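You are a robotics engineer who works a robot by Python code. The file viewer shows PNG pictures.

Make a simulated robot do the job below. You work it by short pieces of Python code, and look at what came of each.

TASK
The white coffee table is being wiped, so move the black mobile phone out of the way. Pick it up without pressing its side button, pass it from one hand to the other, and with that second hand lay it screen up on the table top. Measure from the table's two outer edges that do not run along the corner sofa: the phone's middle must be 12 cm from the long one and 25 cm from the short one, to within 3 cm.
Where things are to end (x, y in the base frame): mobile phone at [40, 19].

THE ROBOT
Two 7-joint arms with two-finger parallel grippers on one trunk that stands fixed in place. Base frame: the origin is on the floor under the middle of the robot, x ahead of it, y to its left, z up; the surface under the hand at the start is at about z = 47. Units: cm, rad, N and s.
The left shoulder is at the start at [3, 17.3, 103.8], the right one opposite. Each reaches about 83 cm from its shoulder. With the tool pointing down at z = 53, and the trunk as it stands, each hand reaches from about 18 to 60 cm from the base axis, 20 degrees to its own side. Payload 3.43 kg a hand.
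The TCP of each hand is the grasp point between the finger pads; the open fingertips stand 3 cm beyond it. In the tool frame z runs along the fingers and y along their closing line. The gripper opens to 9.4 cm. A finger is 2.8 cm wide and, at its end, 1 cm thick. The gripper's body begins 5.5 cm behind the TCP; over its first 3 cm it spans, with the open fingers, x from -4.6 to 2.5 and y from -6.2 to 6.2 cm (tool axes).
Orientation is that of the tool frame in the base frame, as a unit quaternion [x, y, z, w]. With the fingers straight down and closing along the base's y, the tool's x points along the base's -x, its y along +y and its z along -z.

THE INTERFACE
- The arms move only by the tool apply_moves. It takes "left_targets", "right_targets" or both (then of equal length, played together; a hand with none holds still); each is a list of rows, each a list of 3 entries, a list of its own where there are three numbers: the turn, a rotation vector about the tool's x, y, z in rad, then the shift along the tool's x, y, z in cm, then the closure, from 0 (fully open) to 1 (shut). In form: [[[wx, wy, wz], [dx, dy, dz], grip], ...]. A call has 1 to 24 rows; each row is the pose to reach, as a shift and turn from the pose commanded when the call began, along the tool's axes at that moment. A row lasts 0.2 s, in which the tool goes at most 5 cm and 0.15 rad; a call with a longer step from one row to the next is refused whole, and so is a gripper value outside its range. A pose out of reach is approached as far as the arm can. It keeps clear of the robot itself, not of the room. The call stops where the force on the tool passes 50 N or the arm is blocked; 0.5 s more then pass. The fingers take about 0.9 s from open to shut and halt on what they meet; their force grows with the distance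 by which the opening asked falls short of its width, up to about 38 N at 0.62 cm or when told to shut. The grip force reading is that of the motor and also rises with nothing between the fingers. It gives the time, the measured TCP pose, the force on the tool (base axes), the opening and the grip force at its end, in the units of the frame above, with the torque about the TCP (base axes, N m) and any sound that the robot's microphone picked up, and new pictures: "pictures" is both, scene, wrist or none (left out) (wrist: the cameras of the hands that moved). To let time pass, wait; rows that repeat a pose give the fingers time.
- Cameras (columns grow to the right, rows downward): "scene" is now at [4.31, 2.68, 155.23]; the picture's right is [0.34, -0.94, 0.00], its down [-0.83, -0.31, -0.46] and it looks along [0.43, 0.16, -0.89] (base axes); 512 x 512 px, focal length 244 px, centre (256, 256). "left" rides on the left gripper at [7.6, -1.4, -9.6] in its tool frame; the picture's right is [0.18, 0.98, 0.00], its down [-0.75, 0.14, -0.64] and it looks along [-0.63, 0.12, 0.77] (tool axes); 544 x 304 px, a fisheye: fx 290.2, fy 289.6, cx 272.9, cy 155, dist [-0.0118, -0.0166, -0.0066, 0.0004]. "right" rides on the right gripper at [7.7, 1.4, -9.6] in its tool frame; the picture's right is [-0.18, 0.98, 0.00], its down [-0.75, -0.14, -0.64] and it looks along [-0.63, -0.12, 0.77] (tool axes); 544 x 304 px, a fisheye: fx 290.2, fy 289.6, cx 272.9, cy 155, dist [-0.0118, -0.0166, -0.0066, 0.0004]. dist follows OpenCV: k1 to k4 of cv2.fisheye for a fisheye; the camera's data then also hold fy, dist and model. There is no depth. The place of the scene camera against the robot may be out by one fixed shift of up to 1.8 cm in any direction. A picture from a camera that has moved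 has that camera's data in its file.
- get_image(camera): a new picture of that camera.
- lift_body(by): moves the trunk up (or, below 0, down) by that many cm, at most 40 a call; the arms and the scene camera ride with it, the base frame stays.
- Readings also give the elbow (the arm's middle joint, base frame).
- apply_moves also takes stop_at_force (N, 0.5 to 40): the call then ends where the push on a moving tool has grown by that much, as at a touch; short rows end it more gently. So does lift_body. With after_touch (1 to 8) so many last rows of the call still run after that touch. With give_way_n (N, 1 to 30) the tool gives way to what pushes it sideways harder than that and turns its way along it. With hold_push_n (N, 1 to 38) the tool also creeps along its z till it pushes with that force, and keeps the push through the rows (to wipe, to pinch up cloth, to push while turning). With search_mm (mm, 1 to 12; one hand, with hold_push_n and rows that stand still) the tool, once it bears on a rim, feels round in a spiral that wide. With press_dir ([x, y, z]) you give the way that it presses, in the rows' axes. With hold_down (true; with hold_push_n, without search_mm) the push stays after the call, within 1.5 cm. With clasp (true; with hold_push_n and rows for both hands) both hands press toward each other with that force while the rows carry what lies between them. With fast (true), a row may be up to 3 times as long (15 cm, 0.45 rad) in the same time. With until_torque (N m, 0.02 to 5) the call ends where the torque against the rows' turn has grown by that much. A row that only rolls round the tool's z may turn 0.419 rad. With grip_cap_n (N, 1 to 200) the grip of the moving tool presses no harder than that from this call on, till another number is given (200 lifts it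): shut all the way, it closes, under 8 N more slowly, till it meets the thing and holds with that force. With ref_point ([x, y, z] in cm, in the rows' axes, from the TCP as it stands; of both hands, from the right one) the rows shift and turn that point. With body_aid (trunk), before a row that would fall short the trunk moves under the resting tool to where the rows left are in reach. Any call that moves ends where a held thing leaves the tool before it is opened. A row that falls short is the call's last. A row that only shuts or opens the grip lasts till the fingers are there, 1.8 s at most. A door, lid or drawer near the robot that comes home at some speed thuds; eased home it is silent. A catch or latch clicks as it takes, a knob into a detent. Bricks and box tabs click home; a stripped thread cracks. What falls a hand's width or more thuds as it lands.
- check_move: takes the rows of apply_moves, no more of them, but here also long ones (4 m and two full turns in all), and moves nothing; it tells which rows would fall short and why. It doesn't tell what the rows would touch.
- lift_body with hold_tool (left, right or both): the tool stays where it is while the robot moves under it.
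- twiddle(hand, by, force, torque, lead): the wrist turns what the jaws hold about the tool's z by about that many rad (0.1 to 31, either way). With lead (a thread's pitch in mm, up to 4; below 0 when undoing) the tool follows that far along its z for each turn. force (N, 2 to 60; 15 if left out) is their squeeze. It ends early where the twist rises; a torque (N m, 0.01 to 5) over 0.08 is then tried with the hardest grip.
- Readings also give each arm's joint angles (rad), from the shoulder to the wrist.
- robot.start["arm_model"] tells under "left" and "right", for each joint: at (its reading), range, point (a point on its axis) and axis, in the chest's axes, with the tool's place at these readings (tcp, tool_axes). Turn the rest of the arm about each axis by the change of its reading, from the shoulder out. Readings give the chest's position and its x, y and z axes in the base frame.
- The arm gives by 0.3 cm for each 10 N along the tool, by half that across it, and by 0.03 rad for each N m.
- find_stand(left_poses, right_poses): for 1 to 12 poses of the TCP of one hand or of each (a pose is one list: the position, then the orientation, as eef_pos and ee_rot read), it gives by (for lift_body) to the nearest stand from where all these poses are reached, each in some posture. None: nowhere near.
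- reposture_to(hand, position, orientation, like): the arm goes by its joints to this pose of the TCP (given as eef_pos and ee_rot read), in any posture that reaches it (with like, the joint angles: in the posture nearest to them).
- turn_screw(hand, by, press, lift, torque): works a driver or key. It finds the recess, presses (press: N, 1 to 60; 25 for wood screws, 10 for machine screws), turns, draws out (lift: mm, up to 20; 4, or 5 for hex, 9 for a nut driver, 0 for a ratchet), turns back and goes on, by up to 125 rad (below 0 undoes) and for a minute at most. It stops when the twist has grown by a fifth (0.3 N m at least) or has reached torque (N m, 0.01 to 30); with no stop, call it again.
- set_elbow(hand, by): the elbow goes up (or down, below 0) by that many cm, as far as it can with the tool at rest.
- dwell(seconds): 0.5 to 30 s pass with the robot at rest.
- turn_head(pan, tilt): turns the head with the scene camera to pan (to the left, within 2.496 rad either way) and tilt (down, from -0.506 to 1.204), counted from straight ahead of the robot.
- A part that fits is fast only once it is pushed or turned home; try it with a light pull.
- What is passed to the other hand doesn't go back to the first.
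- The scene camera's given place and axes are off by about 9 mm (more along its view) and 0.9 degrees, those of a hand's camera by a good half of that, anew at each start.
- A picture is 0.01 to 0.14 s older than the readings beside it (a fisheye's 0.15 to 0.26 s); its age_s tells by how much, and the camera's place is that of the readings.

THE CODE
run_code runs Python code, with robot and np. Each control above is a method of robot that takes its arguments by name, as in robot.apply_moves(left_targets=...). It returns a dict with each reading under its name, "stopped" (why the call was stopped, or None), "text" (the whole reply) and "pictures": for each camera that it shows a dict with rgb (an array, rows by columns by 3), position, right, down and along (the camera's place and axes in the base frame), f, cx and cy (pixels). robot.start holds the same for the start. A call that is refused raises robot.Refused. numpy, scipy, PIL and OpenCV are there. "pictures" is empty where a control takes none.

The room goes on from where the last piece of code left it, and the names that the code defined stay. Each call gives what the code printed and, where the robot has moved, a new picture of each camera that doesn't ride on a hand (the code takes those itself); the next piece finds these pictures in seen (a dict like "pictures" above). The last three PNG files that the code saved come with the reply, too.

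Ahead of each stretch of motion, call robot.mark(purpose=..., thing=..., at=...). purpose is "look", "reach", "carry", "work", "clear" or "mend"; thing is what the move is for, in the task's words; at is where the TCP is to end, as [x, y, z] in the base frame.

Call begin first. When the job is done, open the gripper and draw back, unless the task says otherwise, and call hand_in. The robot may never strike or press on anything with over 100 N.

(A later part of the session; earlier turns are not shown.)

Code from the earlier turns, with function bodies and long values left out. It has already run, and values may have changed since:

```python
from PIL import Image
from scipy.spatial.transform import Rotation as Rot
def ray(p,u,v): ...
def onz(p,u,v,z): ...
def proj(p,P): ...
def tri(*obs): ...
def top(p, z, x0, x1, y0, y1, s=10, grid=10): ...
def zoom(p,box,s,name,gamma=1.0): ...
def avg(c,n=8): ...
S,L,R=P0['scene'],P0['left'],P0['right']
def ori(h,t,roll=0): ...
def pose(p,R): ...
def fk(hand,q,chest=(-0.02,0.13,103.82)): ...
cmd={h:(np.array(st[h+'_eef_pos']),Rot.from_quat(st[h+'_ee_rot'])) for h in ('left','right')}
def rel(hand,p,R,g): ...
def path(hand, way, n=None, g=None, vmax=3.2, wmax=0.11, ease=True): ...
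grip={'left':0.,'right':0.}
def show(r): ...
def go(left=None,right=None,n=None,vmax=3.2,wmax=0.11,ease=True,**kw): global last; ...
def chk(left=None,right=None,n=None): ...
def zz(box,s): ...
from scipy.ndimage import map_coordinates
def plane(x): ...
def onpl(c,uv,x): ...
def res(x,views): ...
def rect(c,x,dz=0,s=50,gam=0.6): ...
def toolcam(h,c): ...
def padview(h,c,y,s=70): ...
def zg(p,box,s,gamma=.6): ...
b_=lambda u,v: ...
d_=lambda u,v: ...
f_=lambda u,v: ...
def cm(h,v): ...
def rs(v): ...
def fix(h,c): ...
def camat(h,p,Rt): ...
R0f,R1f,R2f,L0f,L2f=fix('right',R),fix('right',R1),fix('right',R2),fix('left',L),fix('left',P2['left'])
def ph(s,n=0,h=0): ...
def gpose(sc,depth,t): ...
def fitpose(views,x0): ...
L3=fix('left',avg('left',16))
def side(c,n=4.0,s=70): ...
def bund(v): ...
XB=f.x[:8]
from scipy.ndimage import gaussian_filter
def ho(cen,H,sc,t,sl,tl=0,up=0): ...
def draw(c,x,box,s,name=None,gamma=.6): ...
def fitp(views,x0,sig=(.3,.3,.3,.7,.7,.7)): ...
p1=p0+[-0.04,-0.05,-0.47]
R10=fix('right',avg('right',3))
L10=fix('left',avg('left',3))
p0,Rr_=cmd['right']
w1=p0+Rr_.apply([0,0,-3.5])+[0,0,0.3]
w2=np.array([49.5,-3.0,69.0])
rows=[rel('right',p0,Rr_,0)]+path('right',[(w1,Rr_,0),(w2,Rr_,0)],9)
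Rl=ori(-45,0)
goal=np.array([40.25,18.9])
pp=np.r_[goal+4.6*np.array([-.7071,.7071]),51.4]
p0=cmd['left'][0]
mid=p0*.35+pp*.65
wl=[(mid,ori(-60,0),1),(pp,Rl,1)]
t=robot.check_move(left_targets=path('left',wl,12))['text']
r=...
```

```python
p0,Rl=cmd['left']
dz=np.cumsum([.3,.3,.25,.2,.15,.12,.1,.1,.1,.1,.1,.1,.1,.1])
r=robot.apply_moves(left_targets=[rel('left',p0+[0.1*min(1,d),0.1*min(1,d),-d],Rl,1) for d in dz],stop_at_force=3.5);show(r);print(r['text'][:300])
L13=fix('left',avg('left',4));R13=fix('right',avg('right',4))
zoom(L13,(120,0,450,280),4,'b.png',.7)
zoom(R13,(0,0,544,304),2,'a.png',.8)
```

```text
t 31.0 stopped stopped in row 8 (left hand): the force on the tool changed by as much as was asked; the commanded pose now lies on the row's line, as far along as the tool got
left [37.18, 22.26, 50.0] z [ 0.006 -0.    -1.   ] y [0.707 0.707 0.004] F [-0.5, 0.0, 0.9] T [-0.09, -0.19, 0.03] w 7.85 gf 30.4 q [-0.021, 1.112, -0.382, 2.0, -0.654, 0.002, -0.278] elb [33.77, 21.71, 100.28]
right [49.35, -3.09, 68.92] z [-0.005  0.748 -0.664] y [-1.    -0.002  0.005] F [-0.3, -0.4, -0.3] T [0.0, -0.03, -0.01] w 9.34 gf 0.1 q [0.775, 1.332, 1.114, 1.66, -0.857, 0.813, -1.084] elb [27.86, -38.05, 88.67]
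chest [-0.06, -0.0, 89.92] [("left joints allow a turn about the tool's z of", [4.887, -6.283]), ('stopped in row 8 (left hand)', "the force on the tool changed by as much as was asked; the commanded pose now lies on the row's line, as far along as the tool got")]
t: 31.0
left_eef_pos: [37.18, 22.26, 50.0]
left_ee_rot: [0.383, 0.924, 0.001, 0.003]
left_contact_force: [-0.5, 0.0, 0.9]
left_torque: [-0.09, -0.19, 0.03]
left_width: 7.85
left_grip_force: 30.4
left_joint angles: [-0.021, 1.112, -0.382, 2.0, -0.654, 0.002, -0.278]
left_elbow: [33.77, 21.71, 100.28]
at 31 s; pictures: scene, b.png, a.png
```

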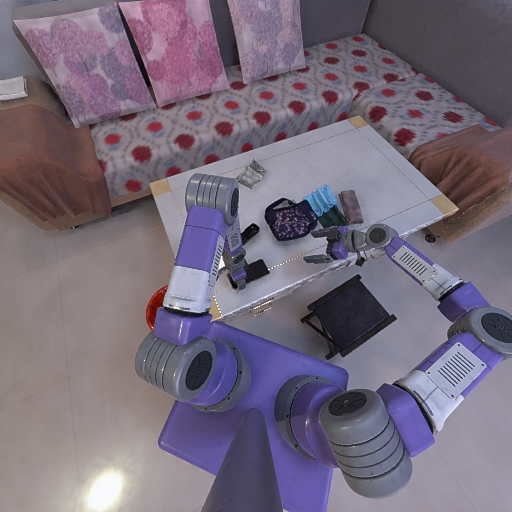

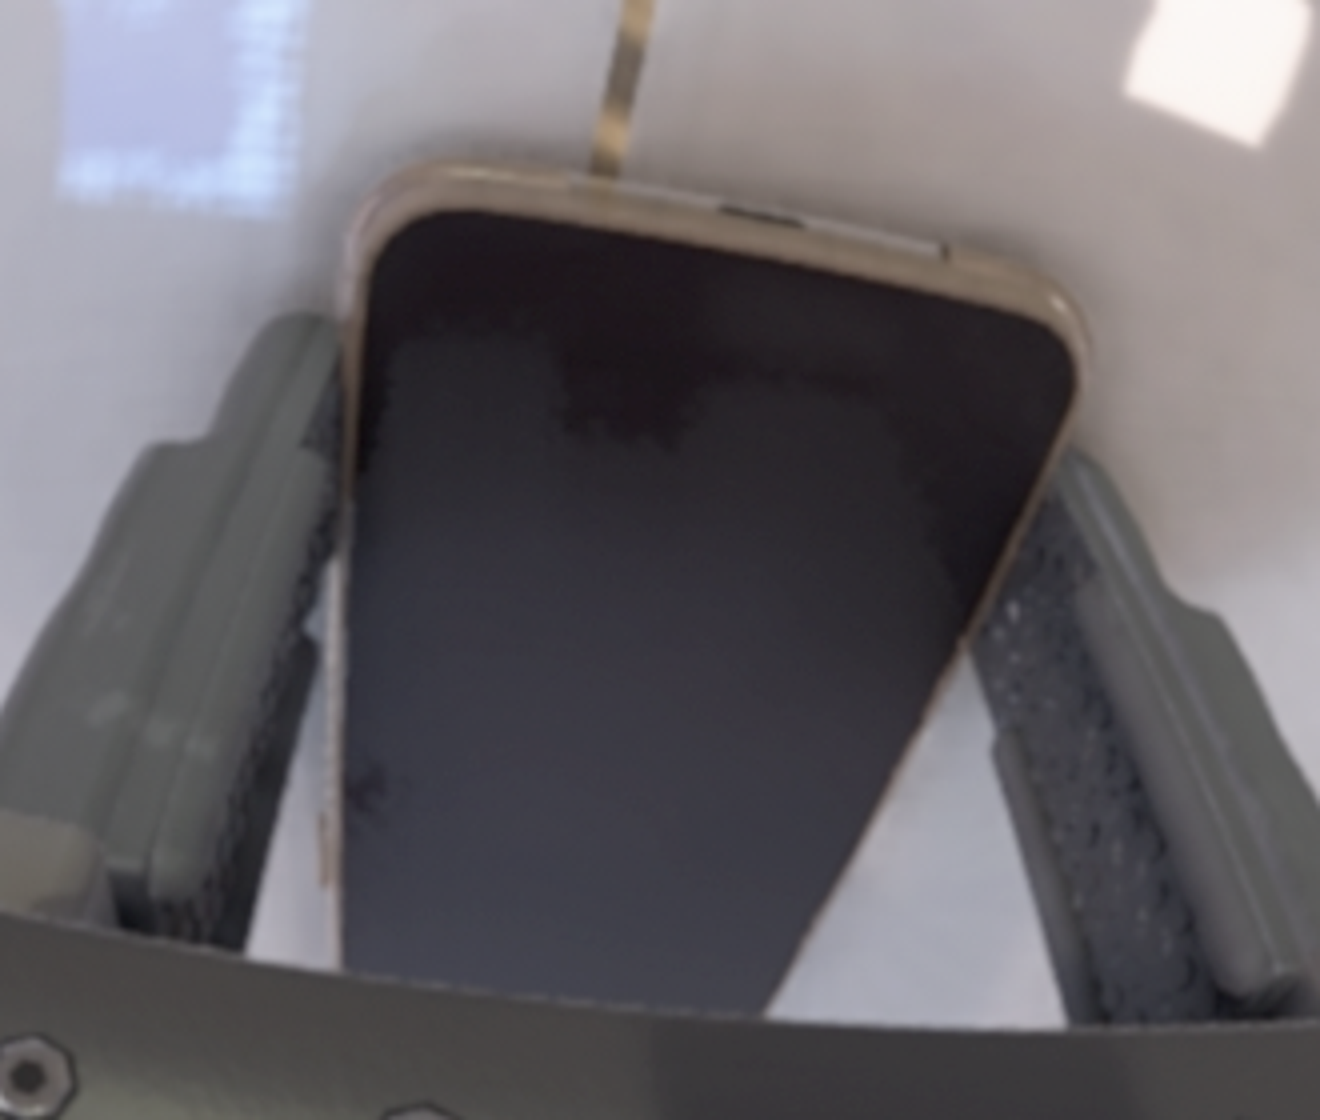

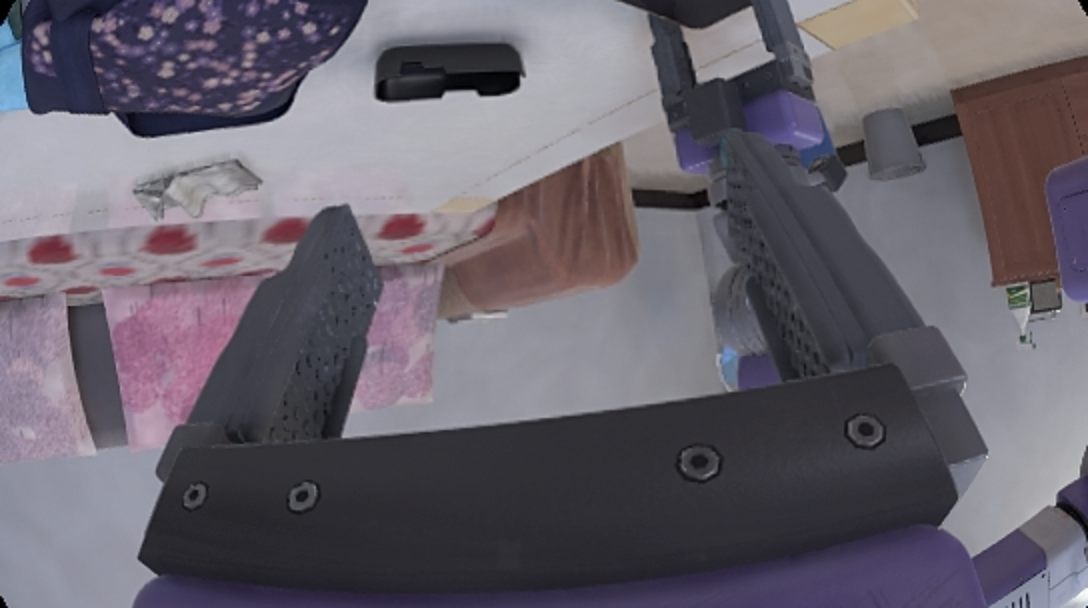

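```python
def edgeprof(c,z,u0,u1,v0,v1,kind='long'):
    # u: across the edge, v: along it
    us=np.arange(u0,u1,.02);vs=np.arange(v0,v1,.2);U,Vv=np.meshgrid(us,vs,indexing='ij')
    e1=np.array([.7071,.7071]);e2=np.array([.7071,-.7071])
    if kind!='long': e1,e2=e2,e1
    P=np.c_[U.ravel()[:,None]*e1+Vv.ravel()[:,None]*e2,np.full(U.size,z)]
    uv=proj(c,P);g=map_coordinates(c['rgb'].mean(2),[uv[:,1],uv[:,0]],order=1,cval=np.nan).reshape(U.shape)
    pr=gaussian_filter(np.nanmean(g,1),3);d=np.gradient(pr)
    return us[np.nanargmax(d)].round(2),us[np.nanargmin(pr)].round(2)
for z in (46.5,46.75,47,47.25):
    print(z,'edge',edgeprof(L0f,z,28,32,28,42)[0],edgeprof(L2f,z,28,32,23,29)[0],edgeprof(L13,z,28,32,18.5,21)[0],'line',edgeprof(L0f,z,39,41.5,18,30)[1],edgeprof(L2f,z,39,41.5,14,26)[1],edgeprof(L3,z,39,41.5,24,32)[1],edgeprof(R2f,z,39,41.5,44,60)[1],edgeprof(L13,z,39,41.5,5.5,6.5)[1])
```

```text
46.5 edge 29.86 29.8 29.9 line 40.18 40.1 40.3 40.48 40.3
46.75 edge 29.94 29.94 30.1 line 40.18 40.1 40.48 40.42 40.3
47 edge 30.02 30.08 30.3 line 40.2 40.12 40.64 40.36 40.28
47.25 edge 30.1 30.2 30.5 line 40.2 40.12 40.82 40.28 40.26
at 31 s; pictures: none, as the robot has not moved
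```

```python
r=robot.apply_moves(left_targets=[[[0,-a,0],[0,0,0],1] for a in (.007,.014,.02,.026,.032)],ref_point=[-10.8,0,3],stop_at_force=2.5);show(r)
```

```text
t 32.0 stopped stopped in row 2 (left hand): the force on the tool changed by as much as was asked; the commanded pose now lies on the row's line, as far along as the tool got
left [37.15, 22.22, 49.98] z [ 0.006 -0.    -1.   ] y [0.707 0.707 0.004] F [-2.0, -0.5, 0.2] T [-0.14, -0.19, -0.09] w 7.85 gf 30.2 q [-0.023, 1.114, -0.384, 2.002, -0.653, -0.002, -0.278] elb [33.23, 21.71, 100.35]
right [49.36, -3.08, 68.92] z [-0.006  0.746 -0.666] y [-1.    -0.004  0.005] F [0.4, 0.0, -0.5] T [-0.01, 0.01, -0.01] w 9.34 gf 0.1 q [0.775, 1.332, 1.114, 1.66, -0.857, 0.813, -1.084] elb [27.86, -38.05, 88.67]
chest [-0.05, -0.0, 89.92] [("left joints allow a turn about the tool's z of", [4.887, -6.283]), ('stopped in row 2 (left hand)', "the force on the tool changed by as much as was asked; the commanded pose now lies on the row's line, as far along as the tool got")]
at 32 s; pictures: scene
```

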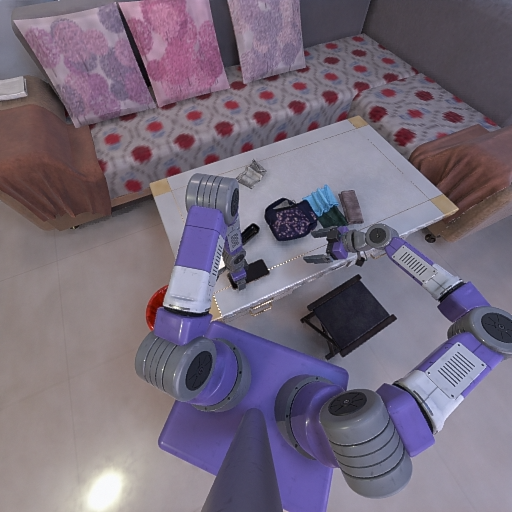

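```python
cmd['left']=(np.array(r['left_eef_pos']),Rot.from_quat(r['left_ee_rot']));p0,Rl=cmd['left'];grip['left']=0
w1=p0+[0,0,3.5];w2=np.array([32,31,65.])
robot.mark(purpose='clear',thing='black mobile phone',at=[32,31,65])
rows=[rel('left',p0,Rl,0)]+path('left',[(w1,Rl,0),(w2,Rl,0)],9)
t=robot.check_move(left_targets=rows)['text'];print(t)
if t.startswith('every'):
    r=robot.apply_moves(left_targets=rows);show(r);cmd['left']=(w2,Rl)
    L14=fix('left',avg('left',4));S14=avg('scene',6)
    zoom(L14,(0,0,544,304),2,'a.png',.8)
    Image.fromarray(np.hstack([top(L14,46.8,10,70,-10,60,10),top(S14,46.8,10,70,-10,60,10)])).save('b.png')
    Image.fromarray(np.hstack([top(S,47,20,110,-30,55,8),top(S14,47,20,110,-30,55,8)])).save('c.png')
```

```text
every row is in reach
t 34.8 stopped None
left [31.68, 31.02, 65.11] z [ 0.007 -0.003 -1.   ] y [0.707 0.707 0.003] F [0.0, 0.5, -0.6] T [-0.03, -0.02, -0.01] w 9.32 gf 0.0 q [0.23, 0.489, -0.271, 2.293, -0.712, 0.279, -0.569] elb [20.31, 31.37, 113.68]
right [49.35, -3.08, 68.92] z [-0.006  0.748 -0.664] y [-1.    -0.005  0.004] F [-0.2, 0.6, -0.2] T [0.01, -0.07, 0.02] w 9.34 gf 0.1 q [0.775, 1.332, 1.114, 1.66, -0.857, 0.813, -1.084] elb [27.86, -38.05, 88.67]
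chest [-0.06, -0.0, 89.92] [("left joints allow a turn about the tool's z of", [2.793, -5.411])]
at 35 s; pictures: scene, a.png, b.png, c.png
```

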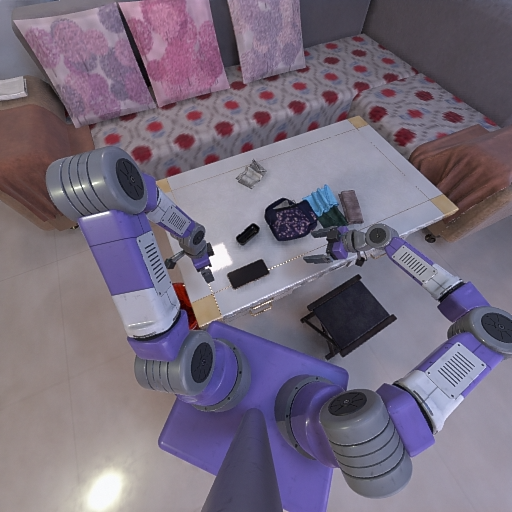

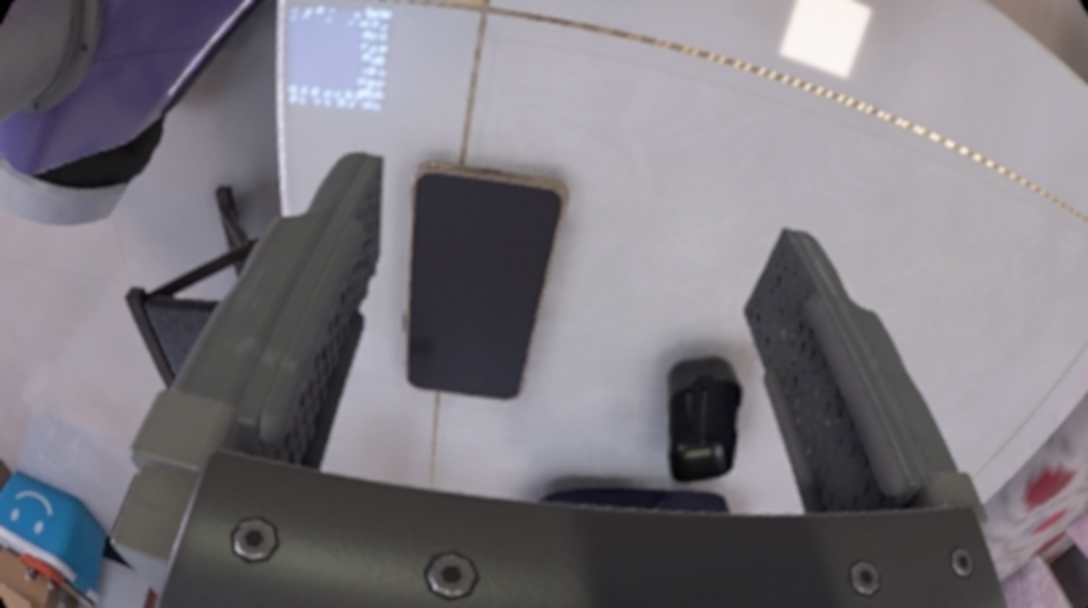

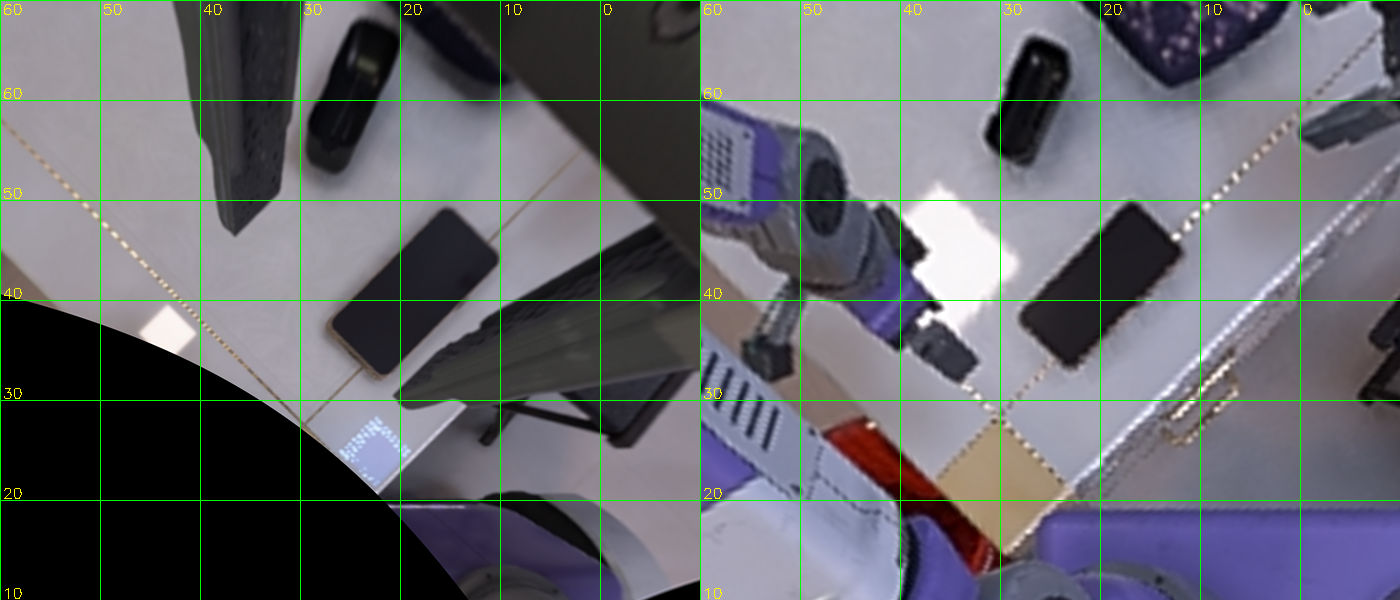

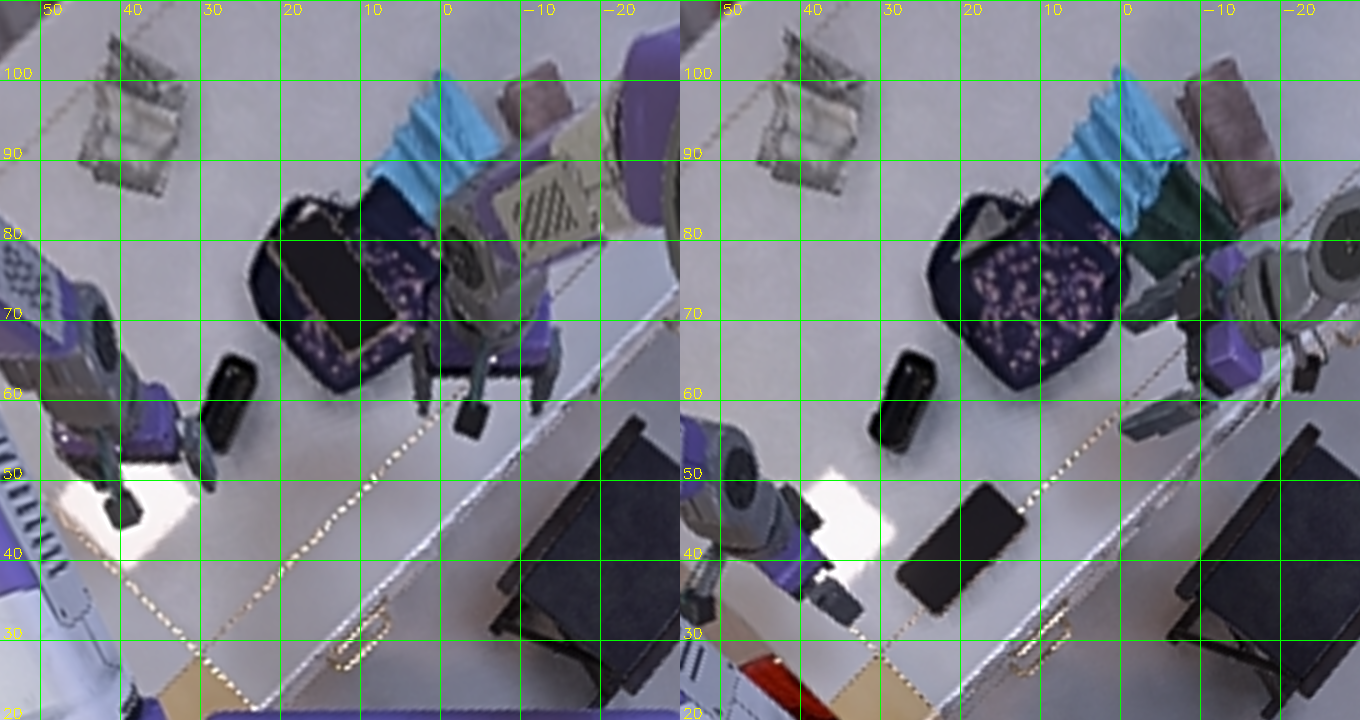

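```python
zf=zz((0,0),2)
Ef={'bot':[(450,175),(490,181),(535,189)],'R':[(415,210),(412,290),(409,370)],'Lf':[(556,225),(538,305),(522,380)],'top':[(435,391),(465,395),(500,398)]}
Xf,e=fitp([(L14,zf,Ef)],np.r_[40.3,19,47.8,135,0,0,XB[6:]],sig=(2,2,.3,3,1,1));print(Xf,e)
lg=[onz(L14,*zf(*uv),46.8) for uv in [(277,40),(277,120),(280,200)]];sh_=[onz(L14,*zf(*uv),46.8) for uv in [(1000,13),(1070,64)]]
print(lg,sh_)
print('from long',[(Xf[0]+Xf[1]-p[0]-p[1])/2**.5 for p in lg],'from short',[(Xf[0]-Xf[1]-p[0]+p[1])/2**.5 for p in sh_])
```

```text
[ 40.087  19.383  48.219 135.481   0.579   0.904  15.804   7.257] 1.3968252014169973
[array([22.052, 20.81 , 46.8  ]), array([25.159, 17.644, 46.8  ]), array([28.599, 14.076, 46.8  ])] [array([40.084, 54.942, 46.8  ]), array([45.58, 60.95, 46.8 ])]
from long [np.float64(11.742969664927074), np.float64(11.784861450417539), np.float64(11.875393696321218)] from short [np.float64(25.146181706475723), np.float64(25.50793084640044)]
at 35 s; pictures: none, as the robot has not moved
```

Request:
hand_in()

```text
Handed in.
```

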